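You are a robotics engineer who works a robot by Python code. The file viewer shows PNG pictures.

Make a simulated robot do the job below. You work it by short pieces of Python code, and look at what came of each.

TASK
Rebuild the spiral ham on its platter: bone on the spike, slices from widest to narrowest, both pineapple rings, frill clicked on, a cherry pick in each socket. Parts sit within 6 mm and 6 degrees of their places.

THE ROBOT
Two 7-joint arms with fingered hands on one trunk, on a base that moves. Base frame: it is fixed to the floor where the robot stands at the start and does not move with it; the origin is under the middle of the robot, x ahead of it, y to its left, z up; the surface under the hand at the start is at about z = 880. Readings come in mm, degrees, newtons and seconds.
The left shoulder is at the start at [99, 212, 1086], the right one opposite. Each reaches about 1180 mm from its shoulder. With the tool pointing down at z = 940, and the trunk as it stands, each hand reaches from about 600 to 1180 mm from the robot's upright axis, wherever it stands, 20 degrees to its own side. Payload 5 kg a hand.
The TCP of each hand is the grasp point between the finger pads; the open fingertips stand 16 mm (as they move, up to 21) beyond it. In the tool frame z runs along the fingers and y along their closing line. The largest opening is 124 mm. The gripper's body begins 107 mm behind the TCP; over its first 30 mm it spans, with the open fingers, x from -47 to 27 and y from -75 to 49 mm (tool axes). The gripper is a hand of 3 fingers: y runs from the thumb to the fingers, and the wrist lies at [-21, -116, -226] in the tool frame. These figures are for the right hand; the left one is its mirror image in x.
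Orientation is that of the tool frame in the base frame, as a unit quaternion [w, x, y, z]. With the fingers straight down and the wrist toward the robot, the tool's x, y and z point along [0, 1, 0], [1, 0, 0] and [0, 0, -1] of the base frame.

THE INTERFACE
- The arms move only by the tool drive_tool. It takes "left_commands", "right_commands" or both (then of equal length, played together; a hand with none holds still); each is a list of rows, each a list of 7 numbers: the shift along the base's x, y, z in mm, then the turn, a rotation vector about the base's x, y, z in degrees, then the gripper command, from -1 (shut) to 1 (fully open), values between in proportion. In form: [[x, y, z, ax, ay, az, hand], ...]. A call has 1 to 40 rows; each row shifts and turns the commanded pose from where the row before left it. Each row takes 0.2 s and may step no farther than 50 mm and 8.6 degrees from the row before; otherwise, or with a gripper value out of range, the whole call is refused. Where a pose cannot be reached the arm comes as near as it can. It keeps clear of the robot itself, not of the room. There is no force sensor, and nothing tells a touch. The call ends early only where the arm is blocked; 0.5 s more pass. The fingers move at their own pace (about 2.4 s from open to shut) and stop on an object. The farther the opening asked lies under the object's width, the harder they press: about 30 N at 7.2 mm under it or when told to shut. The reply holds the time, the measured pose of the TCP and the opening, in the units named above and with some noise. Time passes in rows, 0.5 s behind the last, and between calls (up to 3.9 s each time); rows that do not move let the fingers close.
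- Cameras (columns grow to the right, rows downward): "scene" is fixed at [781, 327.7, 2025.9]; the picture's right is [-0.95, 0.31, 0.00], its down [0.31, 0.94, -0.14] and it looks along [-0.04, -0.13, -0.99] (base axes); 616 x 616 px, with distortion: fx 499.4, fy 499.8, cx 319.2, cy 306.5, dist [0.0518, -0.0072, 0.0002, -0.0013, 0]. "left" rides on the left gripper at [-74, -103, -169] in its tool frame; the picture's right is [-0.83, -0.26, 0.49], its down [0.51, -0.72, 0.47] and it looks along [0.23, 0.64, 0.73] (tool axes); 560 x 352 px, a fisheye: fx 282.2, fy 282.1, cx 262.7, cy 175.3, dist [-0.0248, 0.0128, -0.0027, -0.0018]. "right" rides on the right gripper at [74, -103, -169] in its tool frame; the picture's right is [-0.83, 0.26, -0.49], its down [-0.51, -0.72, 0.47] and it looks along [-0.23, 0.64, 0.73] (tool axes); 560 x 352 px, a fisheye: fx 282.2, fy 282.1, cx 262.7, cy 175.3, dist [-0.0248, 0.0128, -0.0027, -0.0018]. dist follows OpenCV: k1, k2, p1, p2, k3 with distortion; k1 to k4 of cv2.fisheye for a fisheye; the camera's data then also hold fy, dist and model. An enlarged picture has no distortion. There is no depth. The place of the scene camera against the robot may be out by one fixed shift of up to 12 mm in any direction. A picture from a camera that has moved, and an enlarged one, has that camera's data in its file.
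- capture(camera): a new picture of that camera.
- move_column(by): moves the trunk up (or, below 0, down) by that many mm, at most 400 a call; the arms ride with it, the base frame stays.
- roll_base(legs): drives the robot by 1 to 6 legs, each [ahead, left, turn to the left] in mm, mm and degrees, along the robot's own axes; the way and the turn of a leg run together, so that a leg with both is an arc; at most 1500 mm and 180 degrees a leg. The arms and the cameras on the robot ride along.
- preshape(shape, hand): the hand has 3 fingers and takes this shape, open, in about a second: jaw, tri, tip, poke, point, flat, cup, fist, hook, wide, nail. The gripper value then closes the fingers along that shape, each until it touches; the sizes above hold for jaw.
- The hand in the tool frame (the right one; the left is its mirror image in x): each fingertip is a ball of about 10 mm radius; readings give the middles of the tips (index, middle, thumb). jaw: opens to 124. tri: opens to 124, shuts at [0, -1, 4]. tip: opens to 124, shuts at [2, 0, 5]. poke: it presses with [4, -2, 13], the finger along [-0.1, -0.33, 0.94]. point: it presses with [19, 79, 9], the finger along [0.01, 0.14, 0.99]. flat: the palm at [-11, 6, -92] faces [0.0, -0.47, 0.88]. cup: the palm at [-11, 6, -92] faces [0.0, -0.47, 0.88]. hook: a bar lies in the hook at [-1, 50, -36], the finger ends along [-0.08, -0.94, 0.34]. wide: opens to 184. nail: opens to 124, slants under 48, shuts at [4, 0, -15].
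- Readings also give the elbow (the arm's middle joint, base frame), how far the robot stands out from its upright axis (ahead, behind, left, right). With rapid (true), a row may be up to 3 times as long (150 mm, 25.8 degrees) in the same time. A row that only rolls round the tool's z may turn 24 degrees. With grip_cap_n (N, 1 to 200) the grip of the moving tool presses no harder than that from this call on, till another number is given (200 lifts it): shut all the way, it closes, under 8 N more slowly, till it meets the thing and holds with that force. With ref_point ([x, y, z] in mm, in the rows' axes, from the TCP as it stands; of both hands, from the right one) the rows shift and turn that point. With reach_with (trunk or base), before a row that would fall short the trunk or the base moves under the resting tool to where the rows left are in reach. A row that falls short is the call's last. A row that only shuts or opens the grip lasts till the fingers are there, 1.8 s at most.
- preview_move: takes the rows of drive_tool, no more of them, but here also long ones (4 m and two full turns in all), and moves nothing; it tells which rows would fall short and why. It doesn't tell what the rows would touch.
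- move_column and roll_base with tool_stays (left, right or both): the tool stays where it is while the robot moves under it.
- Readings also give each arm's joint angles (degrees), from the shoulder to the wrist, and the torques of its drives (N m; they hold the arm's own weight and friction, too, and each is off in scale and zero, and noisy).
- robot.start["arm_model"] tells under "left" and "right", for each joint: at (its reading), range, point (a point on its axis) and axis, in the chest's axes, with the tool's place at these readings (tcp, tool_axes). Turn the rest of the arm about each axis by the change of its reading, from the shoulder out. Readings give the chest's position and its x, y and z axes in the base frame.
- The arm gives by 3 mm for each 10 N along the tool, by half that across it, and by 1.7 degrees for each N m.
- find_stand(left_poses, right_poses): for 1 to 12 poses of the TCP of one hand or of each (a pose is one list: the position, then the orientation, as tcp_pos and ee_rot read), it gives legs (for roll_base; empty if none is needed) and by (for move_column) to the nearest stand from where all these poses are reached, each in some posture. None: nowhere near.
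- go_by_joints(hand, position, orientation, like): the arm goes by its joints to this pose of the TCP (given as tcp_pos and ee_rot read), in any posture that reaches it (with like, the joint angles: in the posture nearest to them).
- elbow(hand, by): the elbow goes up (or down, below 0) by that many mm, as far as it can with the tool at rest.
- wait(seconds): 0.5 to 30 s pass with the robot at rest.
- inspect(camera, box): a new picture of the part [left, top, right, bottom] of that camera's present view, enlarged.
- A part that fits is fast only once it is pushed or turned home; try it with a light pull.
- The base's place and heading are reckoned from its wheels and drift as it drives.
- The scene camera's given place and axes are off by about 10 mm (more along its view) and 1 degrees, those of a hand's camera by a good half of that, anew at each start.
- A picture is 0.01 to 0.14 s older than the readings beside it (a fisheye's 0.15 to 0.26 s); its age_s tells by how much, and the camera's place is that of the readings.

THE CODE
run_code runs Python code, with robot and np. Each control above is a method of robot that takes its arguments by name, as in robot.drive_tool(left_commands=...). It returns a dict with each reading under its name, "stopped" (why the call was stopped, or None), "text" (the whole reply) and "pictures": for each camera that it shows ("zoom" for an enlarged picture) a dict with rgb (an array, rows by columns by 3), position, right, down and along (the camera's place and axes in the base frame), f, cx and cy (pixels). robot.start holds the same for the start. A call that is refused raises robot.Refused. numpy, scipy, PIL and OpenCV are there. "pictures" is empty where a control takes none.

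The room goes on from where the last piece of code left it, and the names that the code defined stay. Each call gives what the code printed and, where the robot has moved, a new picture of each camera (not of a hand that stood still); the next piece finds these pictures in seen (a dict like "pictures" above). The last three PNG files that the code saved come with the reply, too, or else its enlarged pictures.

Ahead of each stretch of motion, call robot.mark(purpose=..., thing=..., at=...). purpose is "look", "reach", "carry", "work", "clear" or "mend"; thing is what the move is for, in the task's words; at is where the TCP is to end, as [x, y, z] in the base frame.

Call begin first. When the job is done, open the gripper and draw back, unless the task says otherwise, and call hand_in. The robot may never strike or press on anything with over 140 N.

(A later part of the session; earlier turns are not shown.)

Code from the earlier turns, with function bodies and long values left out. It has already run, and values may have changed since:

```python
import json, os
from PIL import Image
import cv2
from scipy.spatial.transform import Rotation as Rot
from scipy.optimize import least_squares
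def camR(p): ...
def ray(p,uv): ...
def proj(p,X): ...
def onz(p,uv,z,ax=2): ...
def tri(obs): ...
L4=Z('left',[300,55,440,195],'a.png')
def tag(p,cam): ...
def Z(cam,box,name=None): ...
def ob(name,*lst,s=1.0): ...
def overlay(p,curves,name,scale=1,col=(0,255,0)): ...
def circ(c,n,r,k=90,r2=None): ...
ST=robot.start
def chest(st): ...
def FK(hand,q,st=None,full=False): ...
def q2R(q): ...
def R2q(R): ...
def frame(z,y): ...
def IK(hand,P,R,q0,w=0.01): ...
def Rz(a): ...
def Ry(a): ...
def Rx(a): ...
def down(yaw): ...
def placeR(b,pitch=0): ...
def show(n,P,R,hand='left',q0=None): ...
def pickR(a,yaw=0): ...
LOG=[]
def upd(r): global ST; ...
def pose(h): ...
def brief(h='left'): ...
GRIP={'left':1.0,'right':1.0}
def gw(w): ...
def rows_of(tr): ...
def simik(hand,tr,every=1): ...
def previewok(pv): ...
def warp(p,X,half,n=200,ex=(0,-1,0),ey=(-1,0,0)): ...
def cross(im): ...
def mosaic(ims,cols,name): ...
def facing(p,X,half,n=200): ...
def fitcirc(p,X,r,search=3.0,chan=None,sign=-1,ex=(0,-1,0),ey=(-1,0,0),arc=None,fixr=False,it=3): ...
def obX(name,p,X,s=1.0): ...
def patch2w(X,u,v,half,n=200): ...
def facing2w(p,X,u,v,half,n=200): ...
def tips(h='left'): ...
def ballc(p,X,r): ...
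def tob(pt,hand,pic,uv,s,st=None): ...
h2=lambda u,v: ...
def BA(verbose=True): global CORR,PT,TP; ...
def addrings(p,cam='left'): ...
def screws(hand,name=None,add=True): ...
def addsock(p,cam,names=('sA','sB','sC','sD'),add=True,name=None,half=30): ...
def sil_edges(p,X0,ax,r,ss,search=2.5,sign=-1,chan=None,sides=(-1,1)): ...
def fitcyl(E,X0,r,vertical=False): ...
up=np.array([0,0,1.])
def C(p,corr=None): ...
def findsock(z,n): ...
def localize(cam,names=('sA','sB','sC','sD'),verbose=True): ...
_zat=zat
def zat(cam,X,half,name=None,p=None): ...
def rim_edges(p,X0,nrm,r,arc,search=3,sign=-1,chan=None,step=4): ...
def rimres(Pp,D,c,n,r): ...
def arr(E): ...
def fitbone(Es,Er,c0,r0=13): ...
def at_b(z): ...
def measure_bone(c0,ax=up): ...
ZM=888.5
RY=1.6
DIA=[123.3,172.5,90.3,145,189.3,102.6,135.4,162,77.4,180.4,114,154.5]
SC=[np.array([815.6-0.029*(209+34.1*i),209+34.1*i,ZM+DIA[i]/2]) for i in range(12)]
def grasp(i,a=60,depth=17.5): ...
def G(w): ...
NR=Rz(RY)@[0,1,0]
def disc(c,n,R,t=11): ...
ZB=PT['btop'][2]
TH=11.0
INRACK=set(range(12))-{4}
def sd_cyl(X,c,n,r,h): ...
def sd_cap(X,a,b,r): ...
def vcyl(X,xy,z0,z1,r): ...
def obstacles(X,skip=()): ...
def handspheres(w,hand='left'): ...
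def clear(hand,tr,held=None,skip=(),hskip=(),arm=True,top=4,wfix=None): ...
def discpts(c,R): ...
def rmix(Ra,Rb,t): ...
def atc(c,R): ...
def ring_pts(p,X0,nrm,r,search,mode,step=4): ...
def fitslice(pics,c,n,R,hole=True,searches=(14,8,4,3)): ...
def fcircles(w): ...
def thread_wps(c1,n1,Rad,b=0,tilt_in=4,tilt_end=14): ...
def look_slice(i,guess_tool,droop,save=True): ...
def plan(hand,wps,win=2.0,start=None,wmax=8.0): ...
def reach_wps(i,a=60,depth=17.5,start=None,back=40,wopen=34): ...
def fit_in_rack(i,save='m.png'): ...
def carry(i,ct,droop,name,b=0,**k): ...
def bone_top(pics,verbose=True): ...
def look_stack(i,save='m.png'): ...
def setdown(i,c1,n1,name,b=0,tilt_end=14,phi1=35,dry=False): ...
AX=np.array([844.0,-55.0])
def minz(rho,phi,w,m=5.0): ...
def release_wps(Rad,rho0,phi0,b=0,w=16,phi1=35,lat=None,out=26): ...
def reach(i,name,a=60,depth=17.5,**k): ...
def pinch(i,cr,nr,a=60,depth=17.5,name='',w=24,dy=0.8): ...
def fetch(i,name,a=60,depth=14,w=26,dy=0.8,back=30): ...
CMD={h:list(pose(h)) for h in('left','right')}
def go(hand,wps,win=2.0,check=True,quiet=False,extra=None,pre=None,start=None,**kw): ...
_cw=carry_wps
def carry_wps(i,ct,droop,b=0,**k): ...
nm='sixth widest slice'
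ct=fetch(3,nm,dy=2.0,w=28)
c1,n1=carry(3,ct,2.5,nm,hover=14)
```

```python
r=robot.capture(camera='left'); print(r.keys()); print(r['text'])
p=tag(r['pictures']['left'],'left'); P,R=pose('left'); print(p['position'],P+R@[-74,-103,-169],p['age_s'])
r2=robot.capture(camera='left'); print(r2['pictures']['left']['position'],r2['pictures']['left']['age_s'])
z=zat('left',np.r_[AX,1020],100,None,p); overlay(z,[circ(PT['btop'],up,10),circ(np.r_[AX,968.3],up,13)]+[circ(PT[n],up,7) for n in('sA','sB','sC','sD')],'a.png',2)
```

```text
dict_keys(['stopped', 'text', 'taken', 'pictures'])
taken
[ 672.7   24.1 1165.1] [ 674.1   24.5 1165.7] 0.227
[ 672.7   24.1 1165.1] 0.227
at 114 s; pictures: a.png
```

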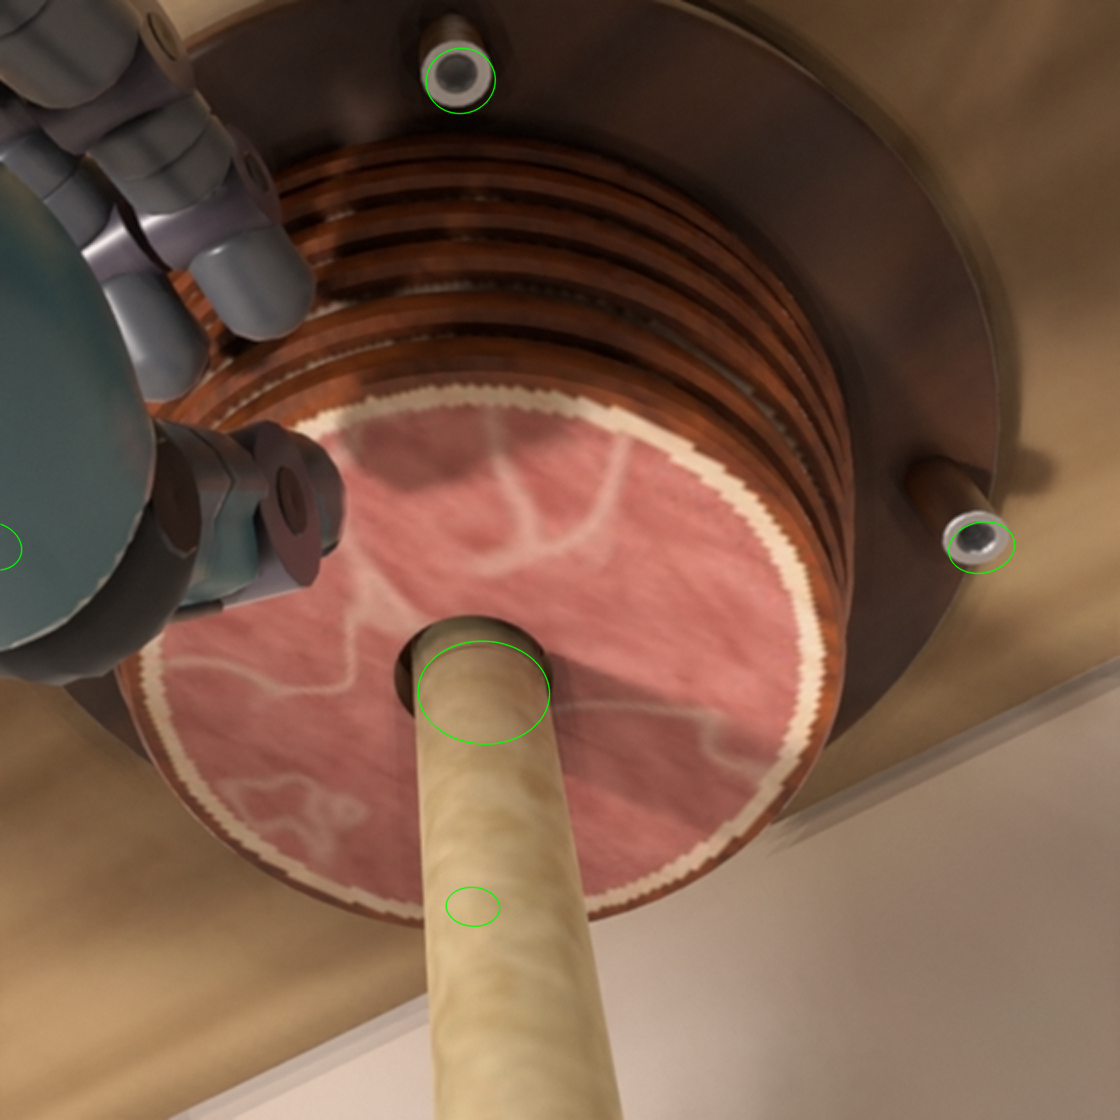

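```python
carry_wps=_cw
def do_slice(i,nm,droop,a=60,depth=14,w=28,dy=0.8,tilt_end=13,phi1=35):
    ct=fetch(i,nm,a=a,depth=depth,dy=dy,w=w)
    c1,n1=carry(i,ct,droop,nm,hover=14); os.replace('m.png','h.png')
    assert np.linalg.norm(c1[:2]-AX)<6.5 and n1[2]>0.985
    setdown(i,c1,n1,nm,tilt_end=tilt_end,phi1=phi1)
do_slice(6,'seventh widest slice',1.8,a=66,depth=12,w=24,dy=1.5)
```

```text
18 rows; clear: [('slice6', 5.5, 'row', 16, 'pt', 10), ('slice5', 6.2, 'row', 18, 'pt', 0), ('stack', 24.6, 'row', 1, 'pt', 5), ('handleA', 45.4, 'row', 9, 'pt', 5)] ikerr 0.0 j6min -100
20 rows
t 119.6 stopped None left [ 776.7  413.  1008. ] z [0.401, 0.009, -0.916] y [0.024, -1.0, 0.001] w 4.1
  q [79.1, 59.7, -32.8, 89.8, 98.7, -78.1, -77.6] elbow [292.5, 616.0, 1079.4] chest [57.6, 0.1, 1230.2] base [1.5, 0.2, -0.1]
  bias [-3.7  1.8  1.2]
pinch [-2.4 -0.4  1.7] 4.1 [[-7.7, 11.6, 5.5], [16.2, 12.1, 5.0], [0.0, -13.8, 4.0]]
22 rows; clear: [('slice5', 14.6, 'row', 1, 'pt', 0), ('held-slice5', 19.2, 'row', 5, 'pt', 147), ('held-bone', 26.4, 'row', 22, 'pt', 224), ('bone', 35.4, 'row', 22, 'pt', 0), ('slice8', 55.4, 'row', 1, 'pt', 10)] ikerr 0.0 j6min -97
22 rows
t 124.4 stopped None left [ 787.9  -52.8 1108.8] z [0.999, -0.001, -0.037] y [-0.037, -0.007, -0.999] w 3.0
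  q [110.4, 22.6, -79.0, 113.2, 34.6, -95.7, -97.9] elbow [528.3, 360.7, 1158.3] chest [59.0, 0.2, 1228.2] base [1.5, 0.2, -0.1]
  bias [-1.6  1.1 -0.1]
slice top centre [ 845.8  -53.  1110.1] tilt [5.4 3.6] fat r 60.4 hole r 15.68 n 218 153 med 0.21 inl 0.95
in tool [ 0.5  2.  57.5] droop 3.2 roll -3.2 off axis [1.3 1.7]
{'phi': np.float64(9.8), 'rho': np.float64(53.5), 'zend': np.float64(998.3), 'far': np.float64(9.3), 'ct': array([ 0.5,  2. , 57.5])}
8 rows; clear: [('stack', 3.0, 'row', 8, 'pt', 1), ('bone', 26.2, 'row', 8, 'pt', 10), ('sockets', 49.3, 'row', 8, 'pt', 2)] ikerr 0.0 j6min -96
  bias [-2.   1.1 -0.2]
slice top centre [ 844.4  -55.3 1005.7] tilt [13.2  2.8] fat r 60.4 hole r 15.72 n 226 116 med 0.17 inl 0.92
in tool [ 0.9  0.  56.7] droop 3.2 roll -2.7 off axis [-0.8 -0.5]
9 rows; clear: [('stack', -0.7, 'row', 1, 'pt', 1), ('bone', 21.6, 'row', 4, 'pt', 10), ('other hand', 45.5, 'row', 5, 'pt', 17)] ikerr 0.0 j6min -100
9 rows
t 128.5 stopped None left [758.1 -54.9 998.5] z [0.82, -0.003, -0.572] y [-0.572, -0.001, -0.82] w 15.6
  q [105.6, 19.9, -74.0, 102.4, 62.0, -99.6, -104.1] elbow [527.3, 341.9, 1124.4] chest [57.9, 0.1, 1228.9] base [1.5, 0.2, -0.1]
  bias [-3.4  0.7  1.4]
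slice top centre [842.8 -55.7 979.3] tilt [-0. -0.] fat r 60.3 hole r 15.80 n 166 0 med 0.14 inl 0.98
bone top [-0.5  0.1] r 9.82 med 0.08
top z 979.3 (expected 979.3), off axis [-1.2 -0.7]
at 129 s; pictures: scene, left, h.png, m0.png, m.png
```

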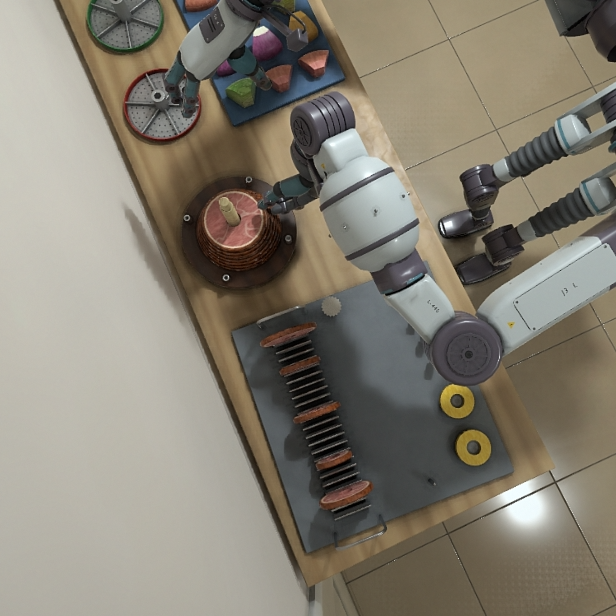

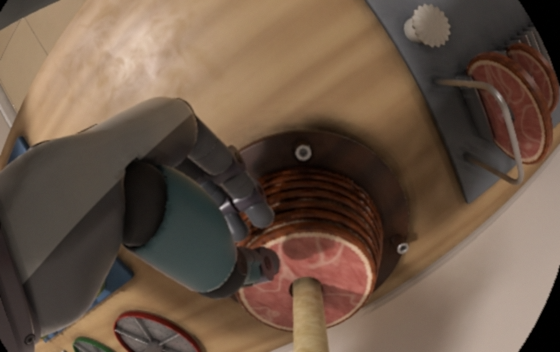

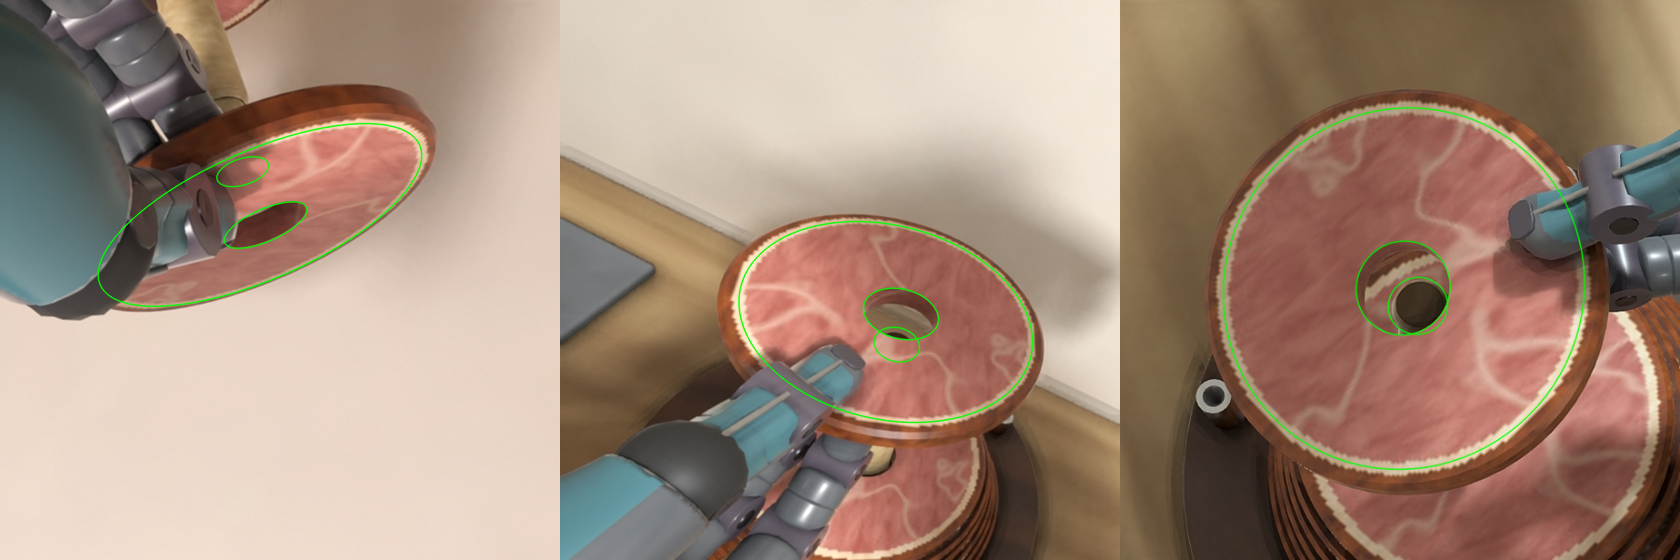

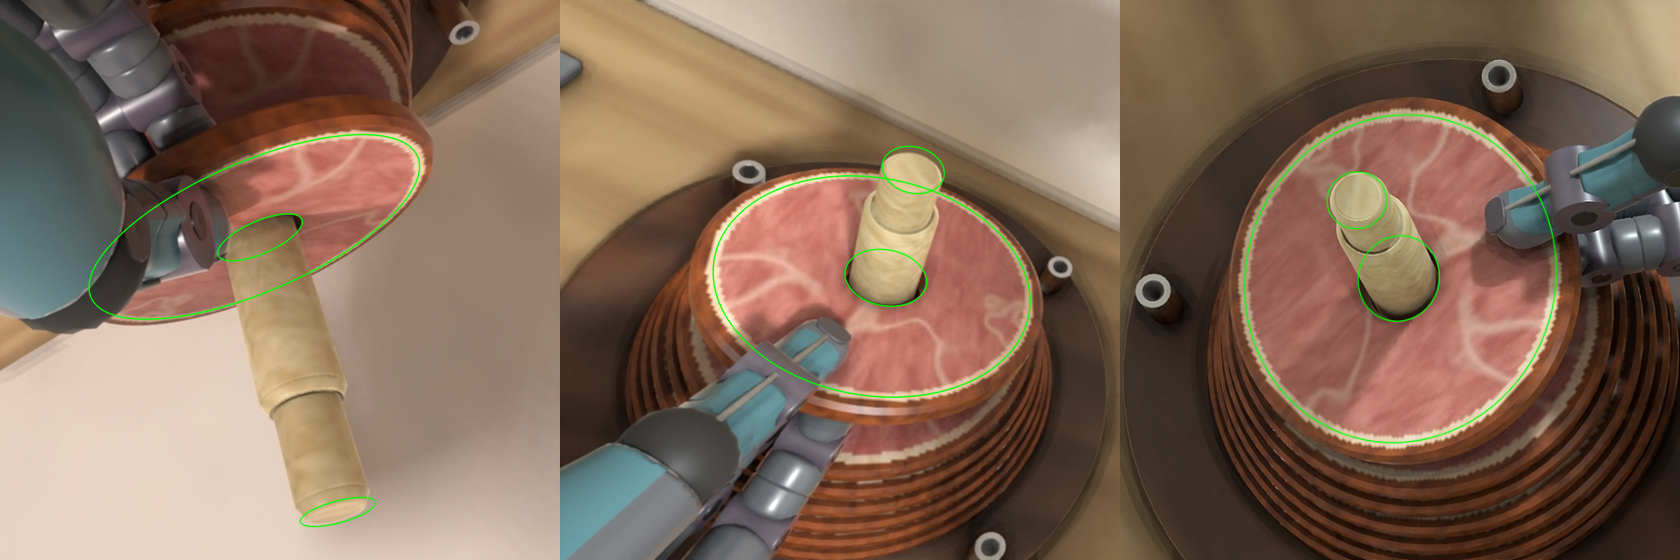

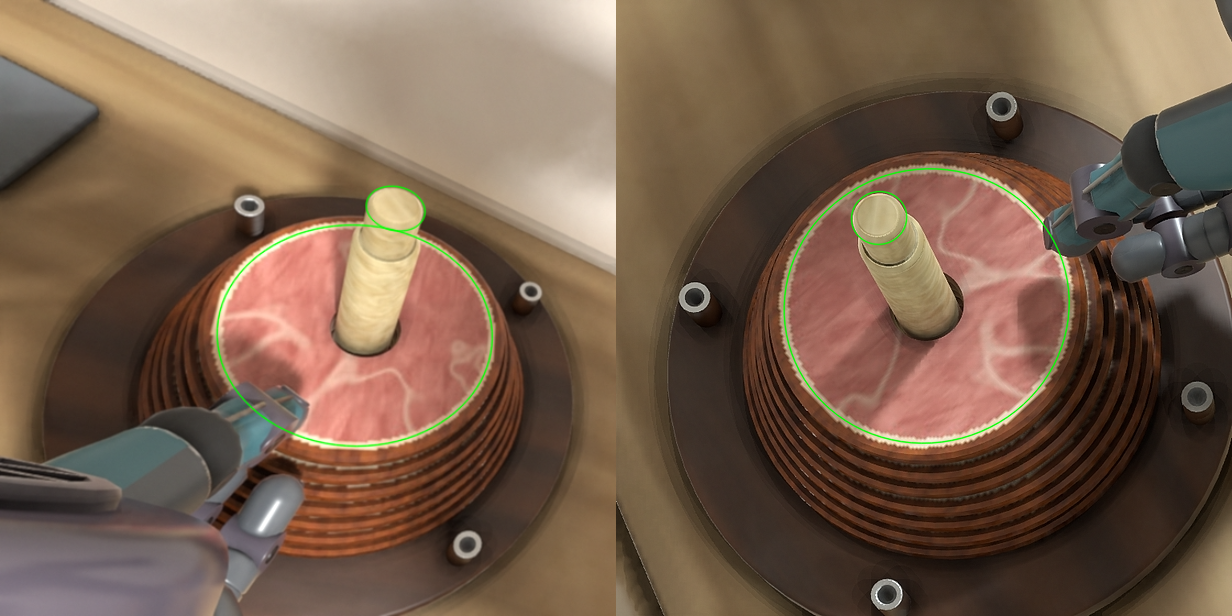

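```python
print({k:PT[k] for k in('ht1','ht2','hf1','hf2','m1')})
pl=tag(robot.capture(camera='left')['pictures']['left'],'left'); pr=localize('right'); ps=localize('scene')
Xh=np.array([810,169,994.])
Hs=[zat('left',Xh,60,None,pl),zat('right',Xh,45,None,pr),zat('scene',Xh,50,None,ps)]
ims=[]
for p in Hs+[L4]:
    overlay(p,[np.array([[770,168.4,994],[850,170.3,994]])]+disc(SC[0],NR,DIA[0]/2)[:2],'t.png'); ims.append(cv2.resize(np.array(Image.open('t.png')),(616,616)))
os.remove('t.png'); mosaic(ims,2,'a.png')
```

```text
{'ht1': array([858. , 169.9, 993.5]), 'ht2': array([763. , 167.2, 993.5]), 'hf1': array([861.1, 170.1, 891.8]), 'hf2': array([761. , 167.3, 891.8]), 'm1': array([462.9, 142.4, 891.7])}
right tied to ['sA', 'sB', 'sC'] [0.02, -0.03, 0.05, 0.64, 0.27, -0.66] res 0.1
scene tied to ['sA', 'sB', 'sC', 'sD'] [0.01, 0.01, -0.03, 0.07, -0.07, 0.01] res 0.11
at 129 s; pictures: a.png
```

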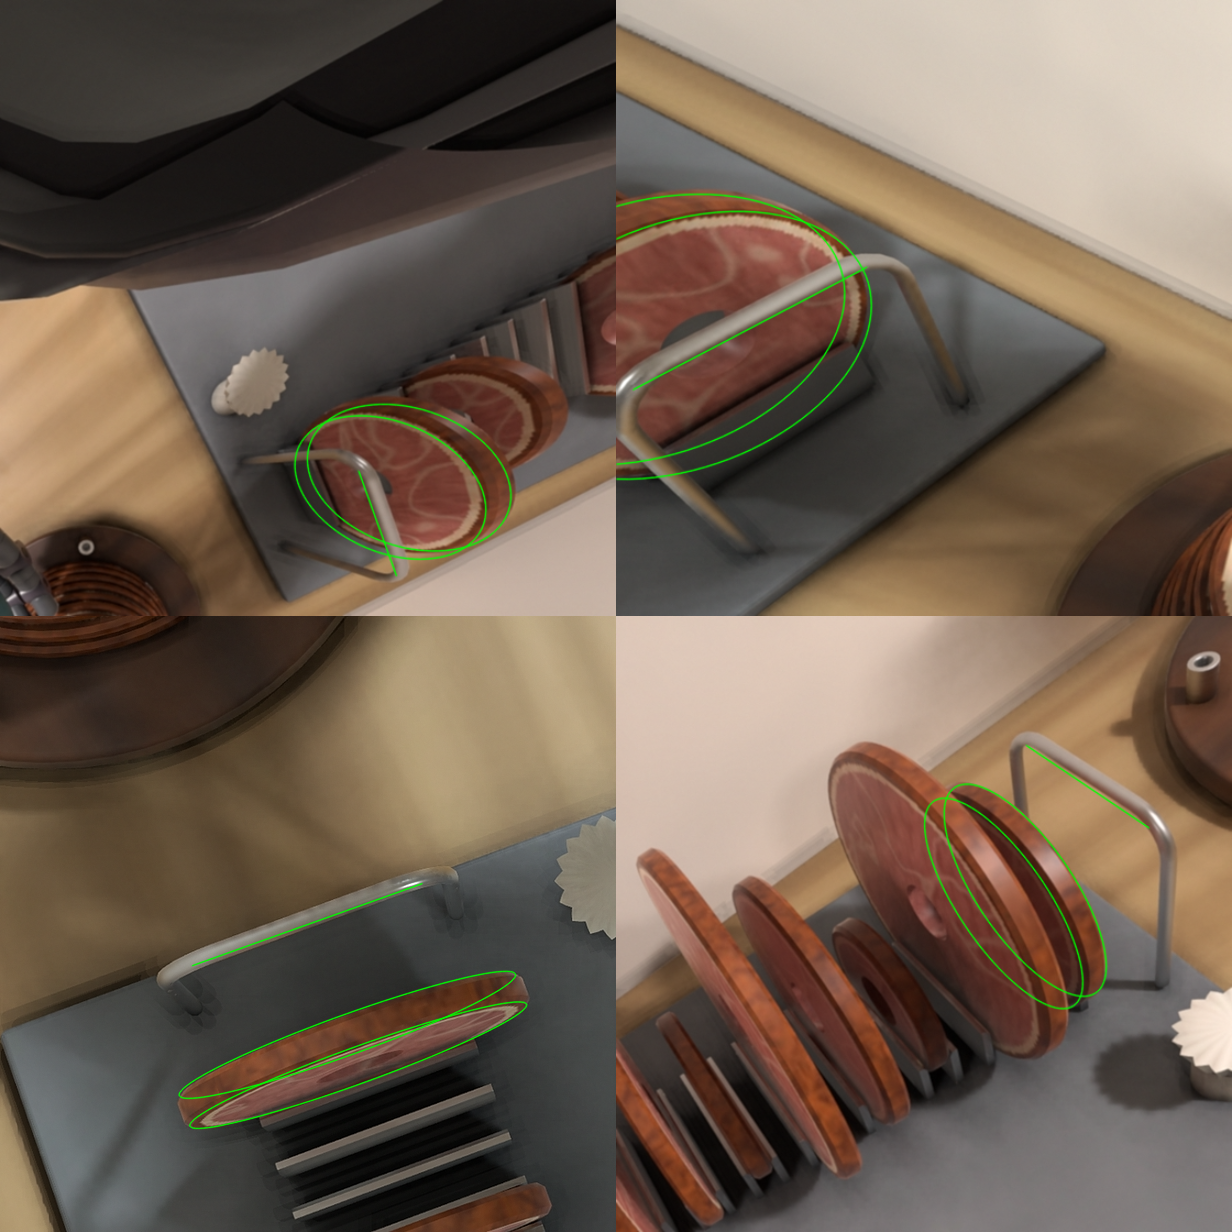

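```python
_obst=obstacles
def obstacles(X,skip=()):
    D=_obst(X,skip)
    for nm,y,x0 in(('handleA',167.2,760.5),('handleB',620,747)):
        if nm in D: D[nm]=np.min([sd_cap(X,[x0,y,ZM],[x0,y,998.5],3.5),sd_cap(X,[x0+100,y+3,ZM],[x0+100,y+3,998.5],3.5),sd_cap(X,[x0,y,998.5],[x0+100,y+3,998.5],3.5)],axis=0)
    return D
nm='eighth widest slice'; i=0
SC[0]=SC[0]+[0,0,1.2]
Rg=Rx(-8)@pickR(86,RY); dr=Rz(RY)@Ry(86)@[1,0,0]
def g0(c): return c-dr*(DIA[0]/2-12.5)-Rg@np.array([3,-1,5])+Rg[:,1]*0+[0,0,-1.7]+NR*2.5
Pg=g0(SC[0]); pre=Pg+[-2,0,30]; P,R=pose('left'); g=gw(22)
wps=[(P+[-8,15,60],rmix(R,Rg,.12),g,30),([770,110,1095],rmix(R,Rg,.75),g,45),(pre+[-6,-6,22],Rg,g,35),(pre,Rg,g,14)]
tr=plan('left',wps); m=clear('left',tr[1:],top=5); clear('left',plan('left',[(Pg,Rg,g,10)],start=(pre,Rg)),arm=False); print(Pg)
assert m>3
robot.mark(purpose='reach',thing=nm,at=Pg.tolist()); go('left',wps)
```

```text
17 rows; clear: [('other hand', 6.3, 'row', 3, 'pt', 17), ('slice0', 11.1, 'row', 17, 'pt', 10), ('stack', 21.8, 'row', 1, 'pt', 5), ('handleA', 25.2, 'row', 17, 'pt', 0), ('bone', 48.3, 'row', 1, 'pt', 10)] ikerr 0.0 j6min -104
6 rows; clear: [('slice0', 3.7, 'row', 4, 'pt', 5), ('handleA', 5.0, 'row', 6, 'pt', 1), ('slice2', 33.2, 'row', 6, 'pt', 10), ('slots', 62.3, 'row', 6, 'pt', 10)] ikerr 0 
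[ 802.7  211.  1003.6]
18 rows
t 132.4 stopped None left [ 802.8  212.1 1033.1] z [0.064, -0.141, -0.988] y [0.024, -0.99, 0.142] w 19.2
  q [91.5, 40.5, -40.8, 81.1, 100.4, -88.1, -56.1] elbow [423.9, 505.5, 1072.7] chest [58.1, 0.2, 1229.0] base [1.5, 0.2, -0.1]
  bias [-1.3  1.8  0.9]
at 132 s; pictures: scene, left
```

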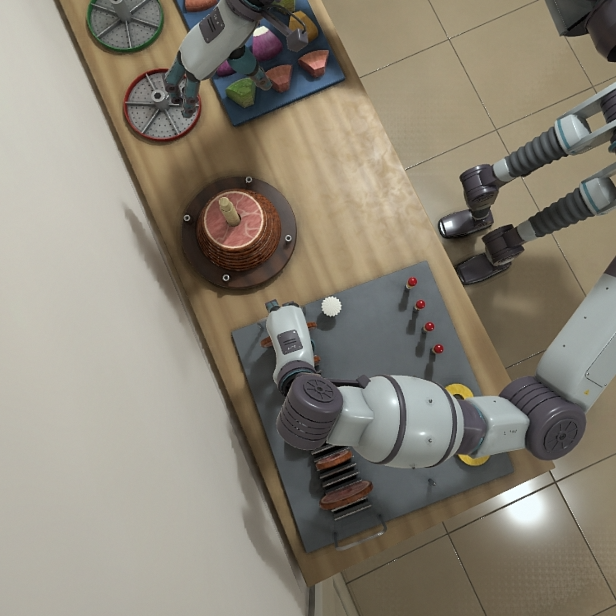

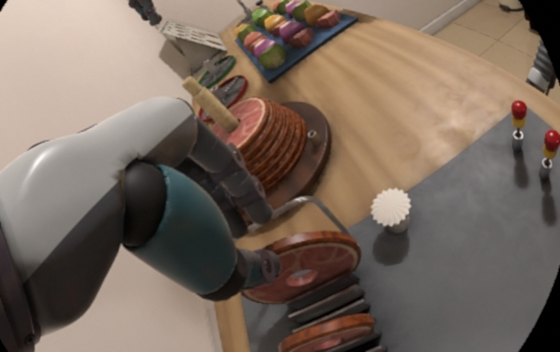

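```python
cr,nr=fit_in_rack(0,'r.png')
p0=robot.start['pictures']['left']; CAMT={h:(q2R(robot.start[h+'_ee_rot']).T@camR(robot.start['pictures'][h]).T) for h in('left','right')}
print(np.round(CAMT['left'],3).tolist(), q2R(robot.start['left_ee_rot']).T@(p0['position']-robot.start['left_tcp_pos']))
CAMP={h:q2R(robot.start[h+'_ee_rot']).T@(robot.start['pictures'][h]['position']-np.array(robot.start[h+'_tcp_pos'])) for h in('left','right')}
def settled(h):
    p=robot.capture(camera=h)['pictures'][h]; R=camR(p).T@CAMT[h].T; return p['position']-R@CAMP[h],R
print(settled('left')[0],pose('left')[0],CMD['left'][0],pre)
```

```text
in rack: shift [ 1.2  0.2 -2.3] yaw,lean [ 0.2 -0. ] ring 54.9 of 61.6 [60, 46] med 0.10
[[-0.83, 0.507, 0.233], [-0.262, -0.723, 0.639], [0.492, 0.469, 0.733]] [ -74.4 -104.8 -168.2]
[ 803.8  207.6 1034.1] [ 802.8  212.1 1033.1] [ 804.1  210.3 1032.2] [ 800.7  211.  1033.6]
at 132 s; pictures: r.png
```

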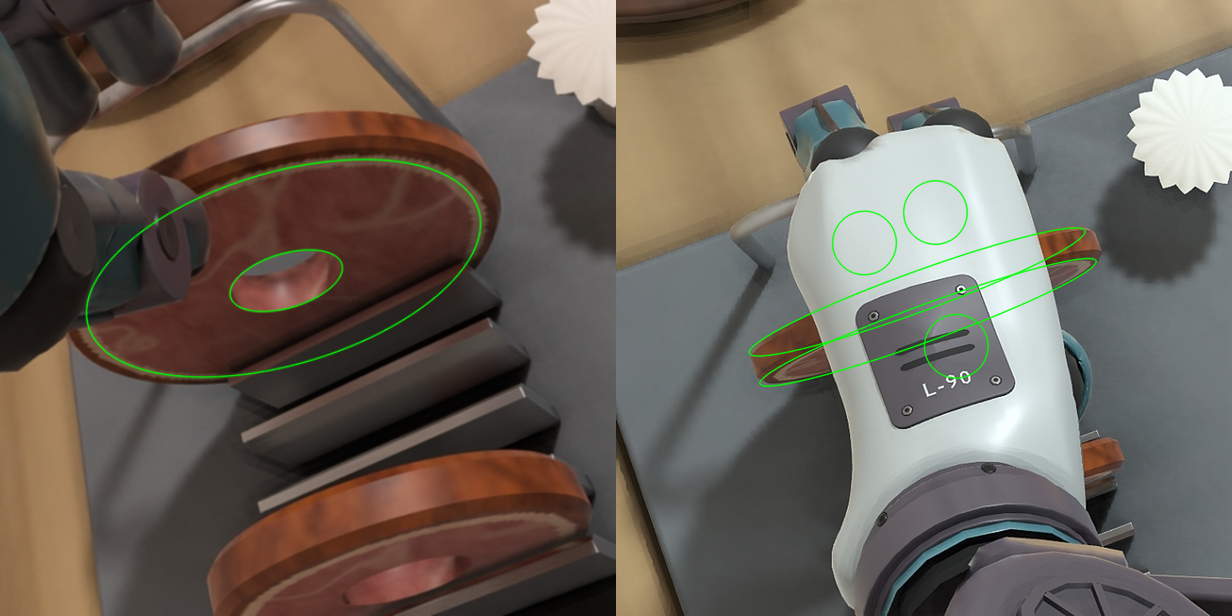

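```python
screws('left',add=False)
BIAS={'left':np.array([-2.0,1.5,0.5]),'right':np.zeros(3)}
print(CMD['left'][0]+BIAS['left'], np.degrees(Rot.from_matrix(pose('left')[1]@CMD['left'][1].T).as_rotvec()))
P,R=pose('left'); pl=tag(robot.capture(camera='left')['pictures']['left'],'left')
A=zat('left',P,70,None,pl); overlay(A,[ballc(A,X,10) for X in tips()]+[np.array([[770,167.5,998.5],[850,169.9,998.5]])]+disc(cr,NR,DIA[0]/2)[:2],'a.png',2); print(ST['left_fingertips'])
```

```text
screws [([-0.3, -0.5, -0.3], 0.86), ([-0.3, -0.4, -0.3], 0.75), ([-0.3, -0.4, -0.3], 0.78), ([-0.3, -0.5, -0.3], 0.78)]
[ 802.1  211.8 1032.7] [-0.2 -0.1 -0.4]
[[-8.0, 21.0, 4.6], [16.2, 19.5, 5.2], [0.0, -20.9, 4.2]]
at 132 s; pictures: a.png
```

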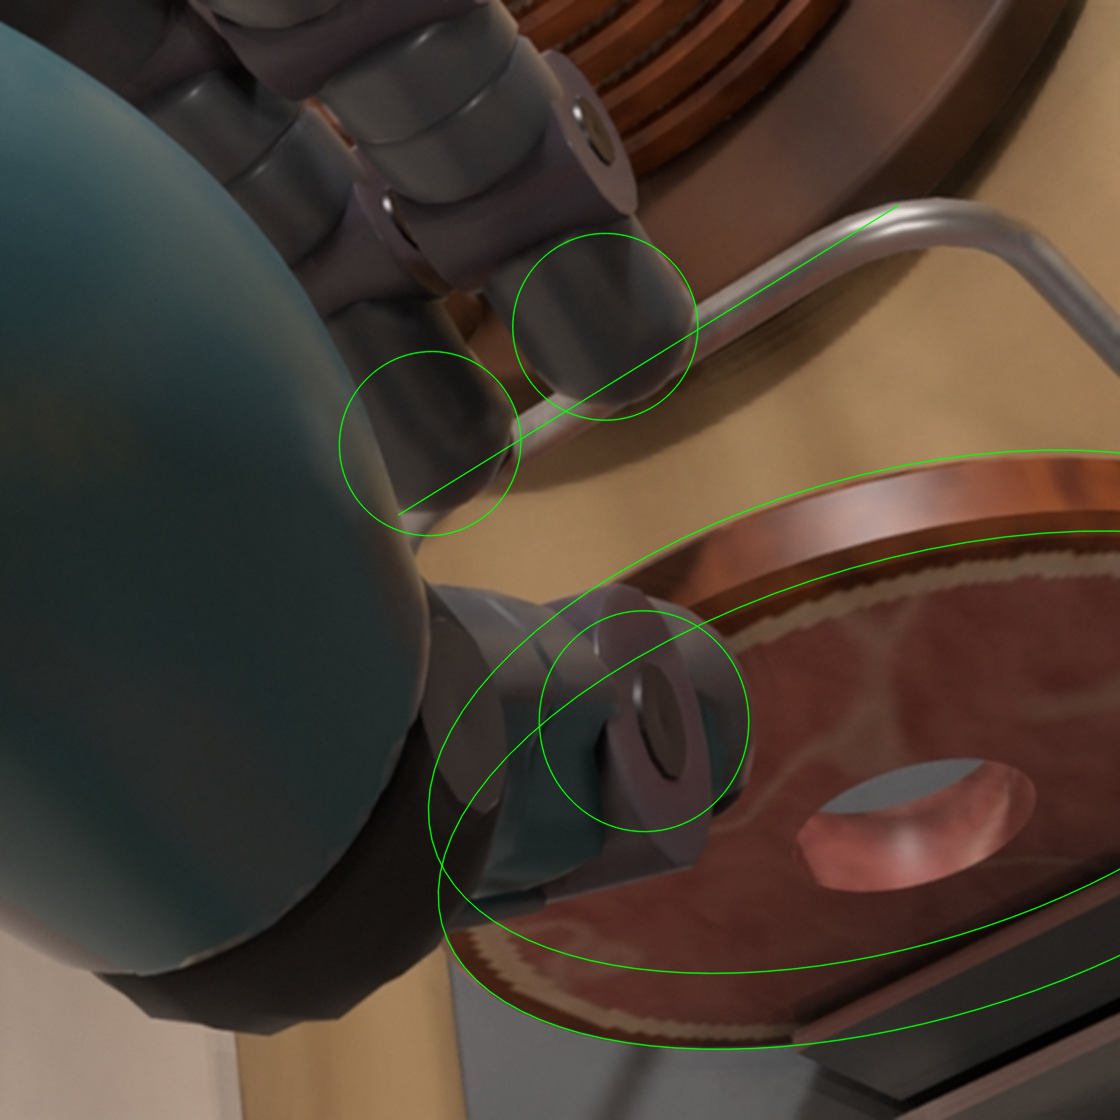

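```python
def reading(h): return np.array(ST[h+'_tcp_pos'],float),q2R(ST[h+'_ee_rot'])
RB={'left':np.zeros(3),'right':np.zeros(3)}
def pose(h):
    P,R=reading(h); E=CMD[h][0]+BIAS[h]
    return (0.3*P+0.7*E if np.abs(P-E).max()<3.5 else P),R
cr=np.array([810.2,209.1,950.]); Pg=g0(cr); Pg[1]=211.3
robot.mark(purpose='reach',thing=nm,at=Pg.tolist())
go('left',[(Pg,Rg,gw(22),11)],extra=[G(0)]); INRACK.discard(0)
P,R=pose('left'); print(P-Pg,ST['left_gripper_width'],ST['left_fingertips']); assert 1.5<ST['left_gripper_width']<11
ct=R.T@(cr-P); print(ct)
B_=-22
c1,n1=carry(0,ct,0.0,nm,b=B_,hover=17)
```

```text
6 rows
t 134.8 stopped None left [ 803.5  211.2 1001.8] z [0.068, -0.134, -0.989] y [0.029, -0.99, 0.137] w 6.6
  q [89.0, 40.7, -40.9, 81.6, 98.9, -86.1, -57.3] elbow [417.8, 507.1, 1056.7] chest [58.3, 0.2, 1228.9] base [1.5, 0.2, -0.1]
  bias [-1.7  1.5  0.3]
[ 0.1 -0.1 -0.4] 6.6 [[-8.0, 12.5, 4.4], [15.0, 13.4, 4.7], [0.1, -12.5, 2.7]]
[ 3.3 -4.8 52. ]
25 rows; clear: [('handleA', 7.3, 'row', 1, 'pt', 1), ('held-handleA', 20.2, 'row', 5, 'pt', 149), ('held-bone', 27.3, 'row', 25, 'pt', 227), ('bone', 30.4, 'row', 25, 'pt', 0), ('held-frill', 30.8, 'row', 1, 'pt', 141)] ikerr 0.0 j6min -96
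25 rows
t 140.3 stopped None left [ 796.7  -33.6 1113.1] z [0.924, -0.375, -0.075] y [-0.072, 0.023, -0.997] w 5.3
  q [105.4, 33.2, -71.3, 116.6, 44.0, -77.9, -122.3] elbow [486.0, 447.0, 1132.8] chest [58.0, 0.3, 1229.2] base [1.5, 0.2, -0.1]
  bias [-1.6  1.3  0.5]
slice top centre [ 843.8  -54.8 1117.2] tilt [1.6 1.9] fat r 55.1 hole r 15.74 n 238 145 med 0.18 inl 0.84
in tool [ 2.1 -2.5 51.5] droop -3.5 roll -2.0 off axis [-0.3  0. ]
at 140 s; pictures: scene, left, m.png
```

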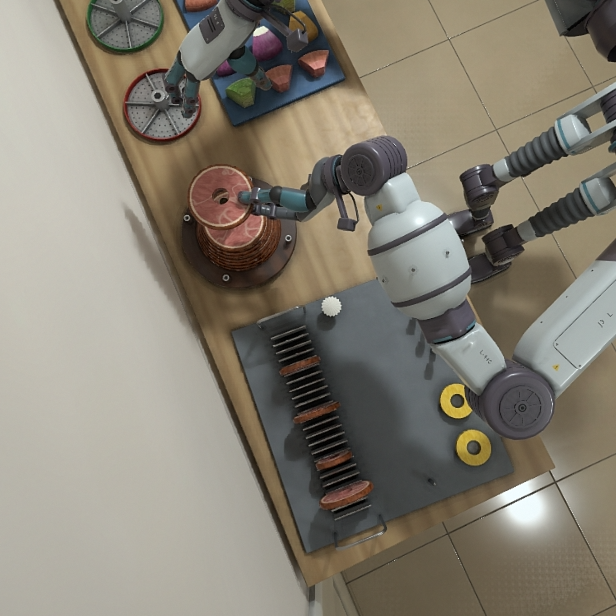

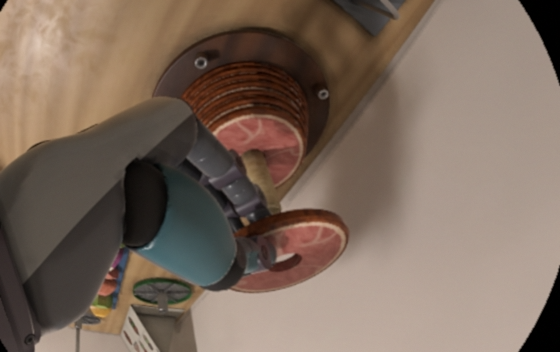

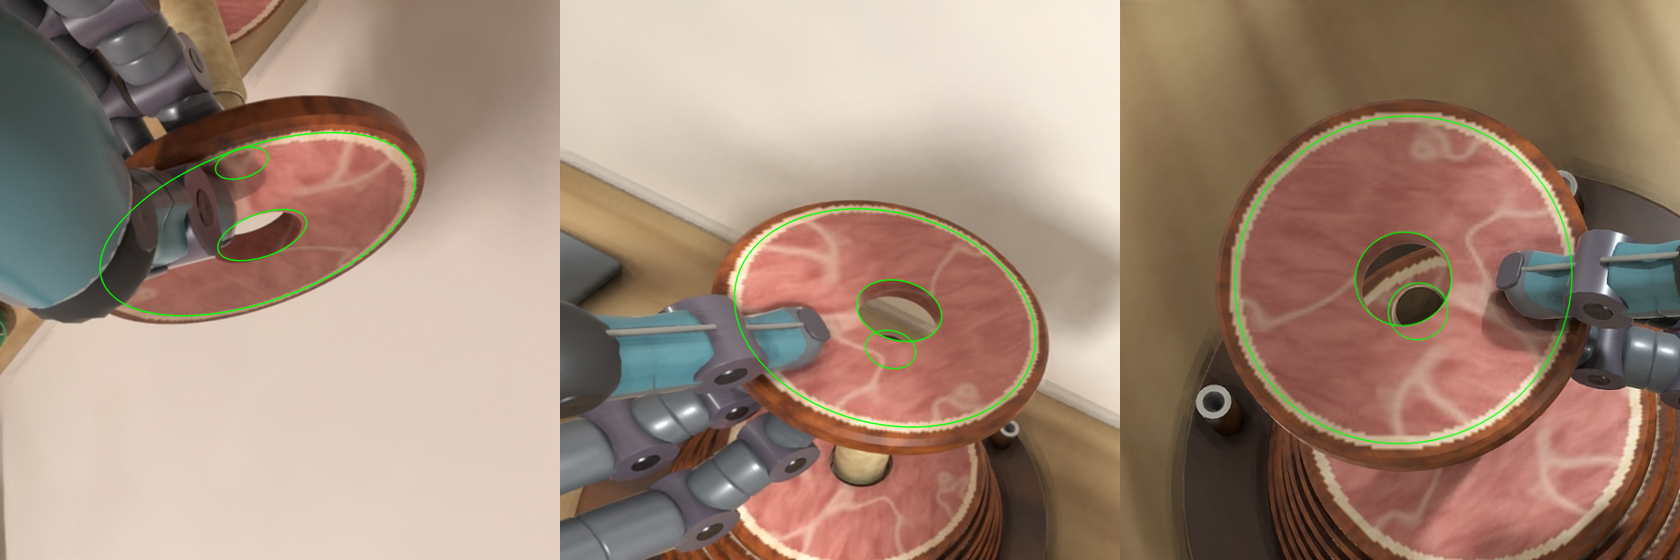

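```python
_hs=handspheres
def handspheres(w,hand='left'):
    S=_hs(w,hand); return np.vstack([S,[0,-(w/2+10)-2,9.5,9]])
setdown(0,c1,n1,nm,b=B_,tilt_end=11)
def do_slice(i,nm,droop,a=60,depth=12,w=26,dy=0.8,tilt_end=13,phi1=35,b=B_):
    ct=fetch(i,nm,a=a,depth=depth,dy=dy,w=w)
    c1,n1=carry(i,ct,droop,nm,b=b,hover=14); os.replace('m.png','h.png')
    assert np.linalg.norm(c1[:2]-AX)<6.5 and n1[2]>0.985
    setdown(i,c1,n1,nm,b=b,tilt_end=tilt_end,phi1=phi1)
nm='ninth widest slice'
ct=fetch(10,nm,a=62,depth=11,dy=0.5,w=26)
c1,n1=carry(10,ct,1.0,nm,b=B_,hover=14); os.replace('m.png','h.png')
setdown(10,c1,n1,nm,b=B_,tilt_end=12,dry=True)
```

```text
{'phi': np.float64(14.5), 'rho': np.float64(48.6), 'zend': np.float64(1009.4), 'far': np.float64(12.9), 'ct': array([ 2.1, -2.5, 51.5])}
9 rows; clear: [('stack', 3.1, 'row', 9, 'pt', 1), ('bone', 15.6, 'row', 9, 'pt', 19), ('sockets', 48.0, 'row', 9, 'pt', 2)] ikerr 0.0 j6min -79
  bias [-2.1  1.1  0.9]
slice top centre [ 843.7  -54.4 1015.7] tilt [ 9.8 -5.4] fat r 55.0 hole r 15.68 n 207 122 med 0.18 inl 0.85
in tool [ 1.  -2.3 50.2] droop -3.2 roll 1.5 off axis [-1.3  1.1]
8 rows; clear: [('stack', -0.2, 'row', 1, 'pt', 1), ('bone', 11.6, 'row', 3, 'pt', 19), ('sockets', 46.1, 'row', 1, 'pt', 2)] ikerr 0.0 j6min -92
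8 rows
t 144.6 stopped None left [ 771.6  -23.9 1007.9] z [0.761, -0.306, -0.572] y [-0.531, 0.215, -0.82] w 17.0
  q [106.3, 28.1, -73.2, 105.4, 67.9, -92.0, -129.2] elbow [505.3, 406.5, 1136.7] chest [57.9, 0.1, 1229.2] base [1.5, 0.2, -0.1]
  bias [-2.5  1.2  0.9]
slice top centre [843.5 -55.  990.2] tilt [0.1 0. ] fat r 55.1 hole r 15.80 n 162 0 med 0.11 inl 1.00
bone top [-0.1  0.1] r 9.81 med 0.13
top z 990.2 (expected 990.3), off axis [-0.5 -0. ]
22 rows; clear: [('slice10', 5.7, 'row', 20, 'pt', 10), ('handleB', 25.0, 'row', 22, 'pt', 11), ('stack', 27.3, 'row', 1, 'pt', 0), ('slice8', 29.5, 'row', 22, 'pt', 1)] ikerr 0.0 j6min -93
24 rows
t 150.8 stopped None left [776.6 549.3 984.3] z [0.466, 0.01, -0.885] y [0.024, -1.0, 0.002] w 3.4
  q [81.1, 68.3, -40.4, 78.0, 110.9, -74.0, -97.4] elbow [250.3, 647.5, 1122.1] chest [57.6, -0.3, 1230.5] base [1.5, 0.2, -0.1]
  bias [-2.2  1.6  0.1]
pinch [ 0.3  0.4 -0.8] 3.4 [[-6.1, 12.1, 4.9], [16.0, 12.1, 5.1], [0.3, -12.8, 4.4]]
23 rows; clear: [('held-bone', 21.4, 'row', 23, 'pt', 225), ('bone', 22.6, 'row', 23, 'pt', 0), ('handleB', 29.2, 'row', 1, 'pt', 12), ('slice8', 35.2, 'row', 1, 'pt', 1), ('slots', 44.4, 'row', 1, 'pt', 0)] ikerr 0.0 j6min -84
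23 rows
t 155.7 stopped None left [ 802.6  -37.  1109.6] z [0.925, -0.375, -0.058] y [-0.054, 0.02, -0.998] w 2.8
  q [103.5, 32.5, -69.8, 116.3, 41.7, -78.1, -123.2] elbow [486.3, 439.8, 1118.5] chest [59.4, -0.0, 1228.5] base [1.5, 0.2, -0.1]
  bias [-2.3  1.5  0.4]
slice top centre [ 841.   -53.8 1114. ] tilt [ 2.8 -1.4] fat r 49.8 hole r 15.70 n 224 129 med 0.33 inl 0.65
in tool [ 1.1 -1.3 41.5] droop -0.2 roll 0.3 off axis [-3.3  1.4]
{'phi': np.float64(12.2), 'rho': np.float64(38.5), 'zend': np.float64(1023.9), 'far': np.float64(16.4), 'ct': array([ 1.1, -1.3, 41.5])}
8 rows; clear: [('stack', 3.1, 'row', 8, 'pt', 1), ('bone', 6.4, 'row', 8, 'pt', 19), ('sockets', 59.8, 'row', 8, 'pt', 2)] ikerr 0.0 j6min -79
8 rows; clear: [('stack', -0.5, 'row', 1, 'pt', 1), ('bone', 4.9, 'row', 2, 'pt', 19), ('sockets', 57.7, 'row', 1, 'pt', 2), ('other hand', 61.8, 'row', 5, 'pt', 20)] ikerr 0.0 j6min -94
at 156 s; pictures: scene, left, m0.png, h.png
```

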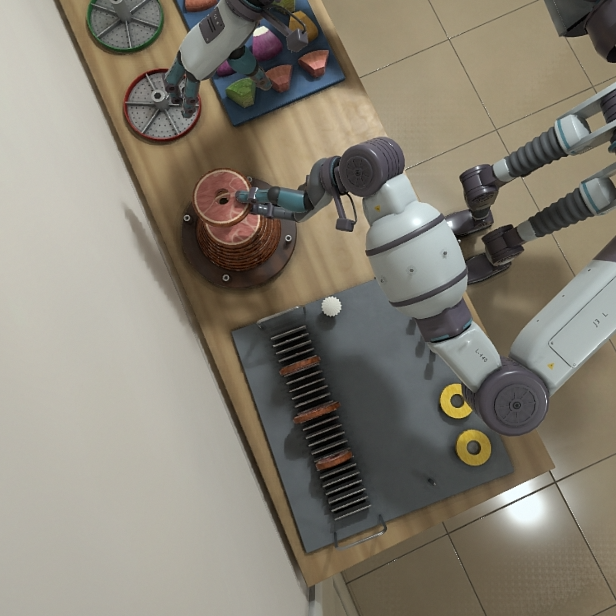

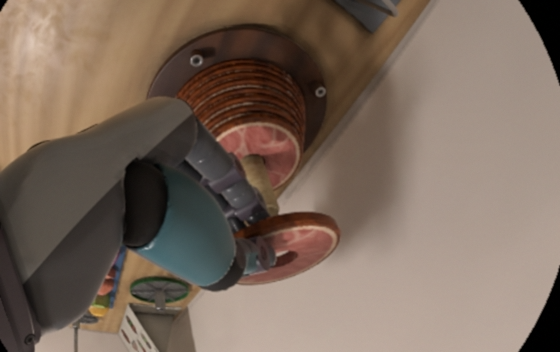

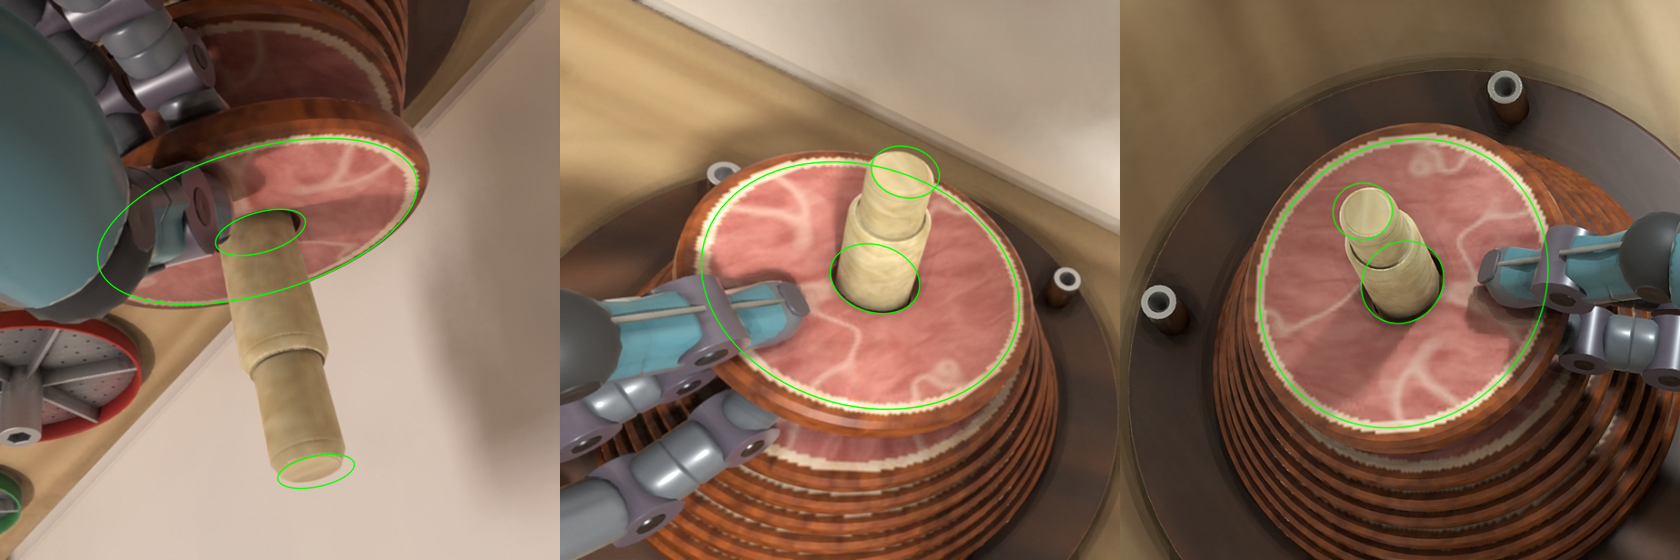

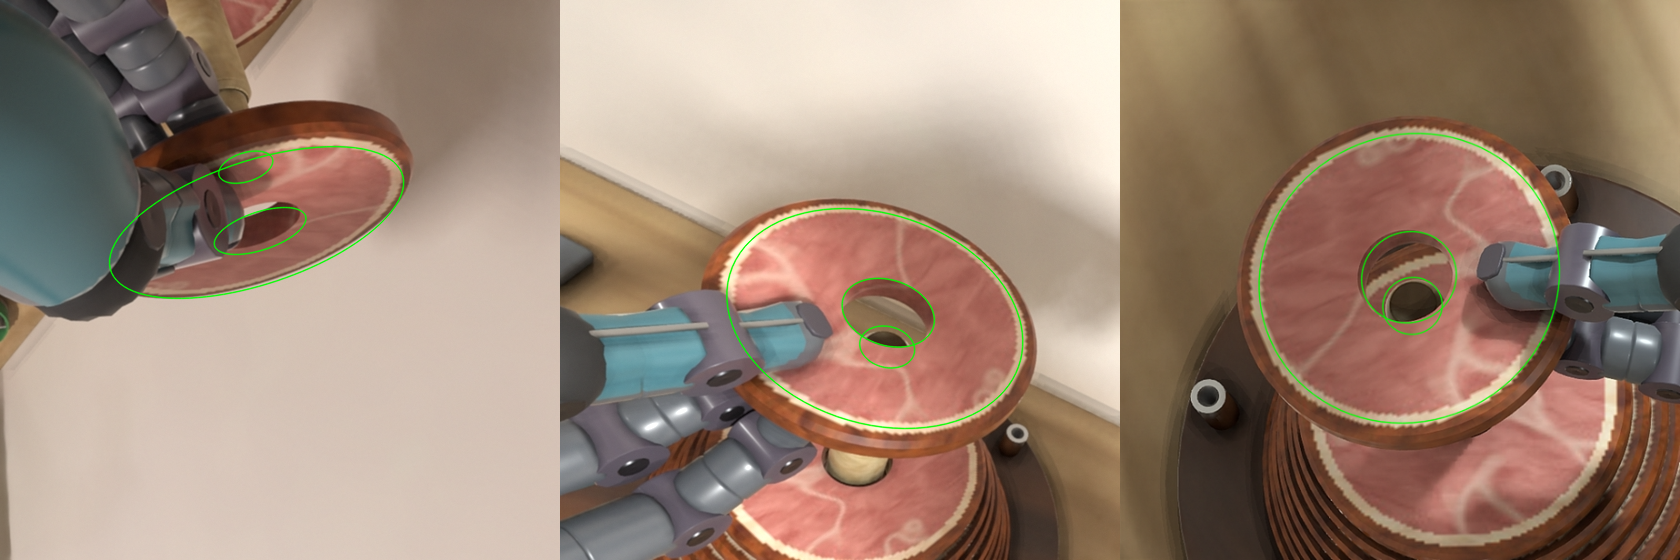

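```python
NOM={'left':np.array([-74,-103,-169.]),'right':np.array([74,-103,-169.])}
rr=np.array([l['right_tcp_pos'] for l in LOG[2:]]); print(rr.mean(0),rr.std(0))
BIAS['right']=rr[-25:].mean(0)-CMD['right'][0]; BIAS['left']=np.array([-2.1,1.4,0.5])
def fixpos(p):
    if p['cam']!='scene':
        h=p['cam']; P,_=pose(h); R=camR(p).T@CAMT[h].T; p['position0']=p['position']; p['position']=0.8*(P+R@NOM[h])+0.2*p['position']
    return p
def cap(cam): return fixpos(tag(robot.capture(camera=cam)['pictures'][cam],cam))
def zat(cam,X,half,name=None,p=None):
    p=p or cap(cam); z=_zat(cam,X,half,name,p)
    for k in('position','right','down','along','fix'):
        if k in p: z[k]=p[k]
    return z
def localize(cam,names=('sA','sB','sC','sD'),verbose=True):
    p=cap(cam); obs=[]
    for n in names:
        u,v=proj(C(p),PT[n]); H,W=p['rgb'].shape[:2]
        if not(6<u<W-6 and 4<v<H-4): continue
        z=zat(cam,PT[n],30 if cam!='scene' else 50,p=p); X,ok=findsock(z,n)
        if ok: obs.append((n,z,proj(C(z),X)))
    def f(x):
        r=list(x[:3]/0.12)+list(x[3:]/0.6)
        for n,z,uv in obs:
            q=C(dict(z,fix=x)); r+=list(np.cross(PT[n]-q['position'],ray(q,uv))/0.15)
        return r
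    s=least_squares(f,np.zeros(6)); p['fix']=s.x
    if verbose: print(cam,'tied to',[o[0] for o in obs],np.round(s.x,2).tolist(),'res',np.round(np.abs(s.fun[6:]).max()*0.15,2) if obs else None)
    return p
def look_slice(i,guess_tool,droop,save=True):
    pl=cap('left'); pr=localize('right',verbose=False); ps=localize('scene',verbose=False)
    P,R=pose('left'); n0=R@Rx(-droop)@[0,-1,0]; c0=P+R@guess_tool+n0*TH/2; Rad=DIA[i]/2
    A=zat('left',c0,80,None,pl);B=zat('right',c0,int(np.clip(Rad*400/np.linalg.norm(c0-pr['position']),45,120)),None,pr);Cc=zat('scene',c0,max(50,int(Rad*0.68)),None,ps)
    c1,n1,rf,rh=fitslice([B,Cc,Cc,Cc,A],c0,n0,Rad,searches=(8,5,3,3))
    nt=R.T@n1; print('in tool',R.T@(c1-n1*TH/2-P),'droop %.1f roll %.1f'%(np.degrees(np.arctan2(nt[2],-nt[1])),np.degrees(np.arctan2(nt[0],-nt[1]))),'off axis',(c1-n1*TH/2)[:2]-AX)
    for p,nm in((A,'a_.png'),(B,'b_.png'),(Cc,'c_.png')): overlay(p,[circ(c1,n1,rf),circ(c1,n1,rh),circ(np.r_[AX,ZB],up,9)],nm,1)
    mosaic([cv2.resize(np.array(Image.open(n)),(560,560)) for n in('a_.png','b_.png','c_.png')],3,'m.png')
    for n in('a_.png','b_.png','c_.png'): os.remove(n)
    return c1,n1
c1,n1=look_slice(10,np.array([1.1,-1.3,42.5]),0)
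```

```text
[ 776.3 -194.2 1188.4] [0.5 0.5 0.5]
slice top centre [ 841.9  -54.1 1115. ] tilt [ 1.6 -1.2] fat r 49.5 hole r 15.69 n 390 210 med 0.18 inl 0.81
in tool [ 1.  -2.3 42.6] droop -1.4 roll 0.7 off axis [-2.3  1. ]
at 156 s; pictures: m.png
```

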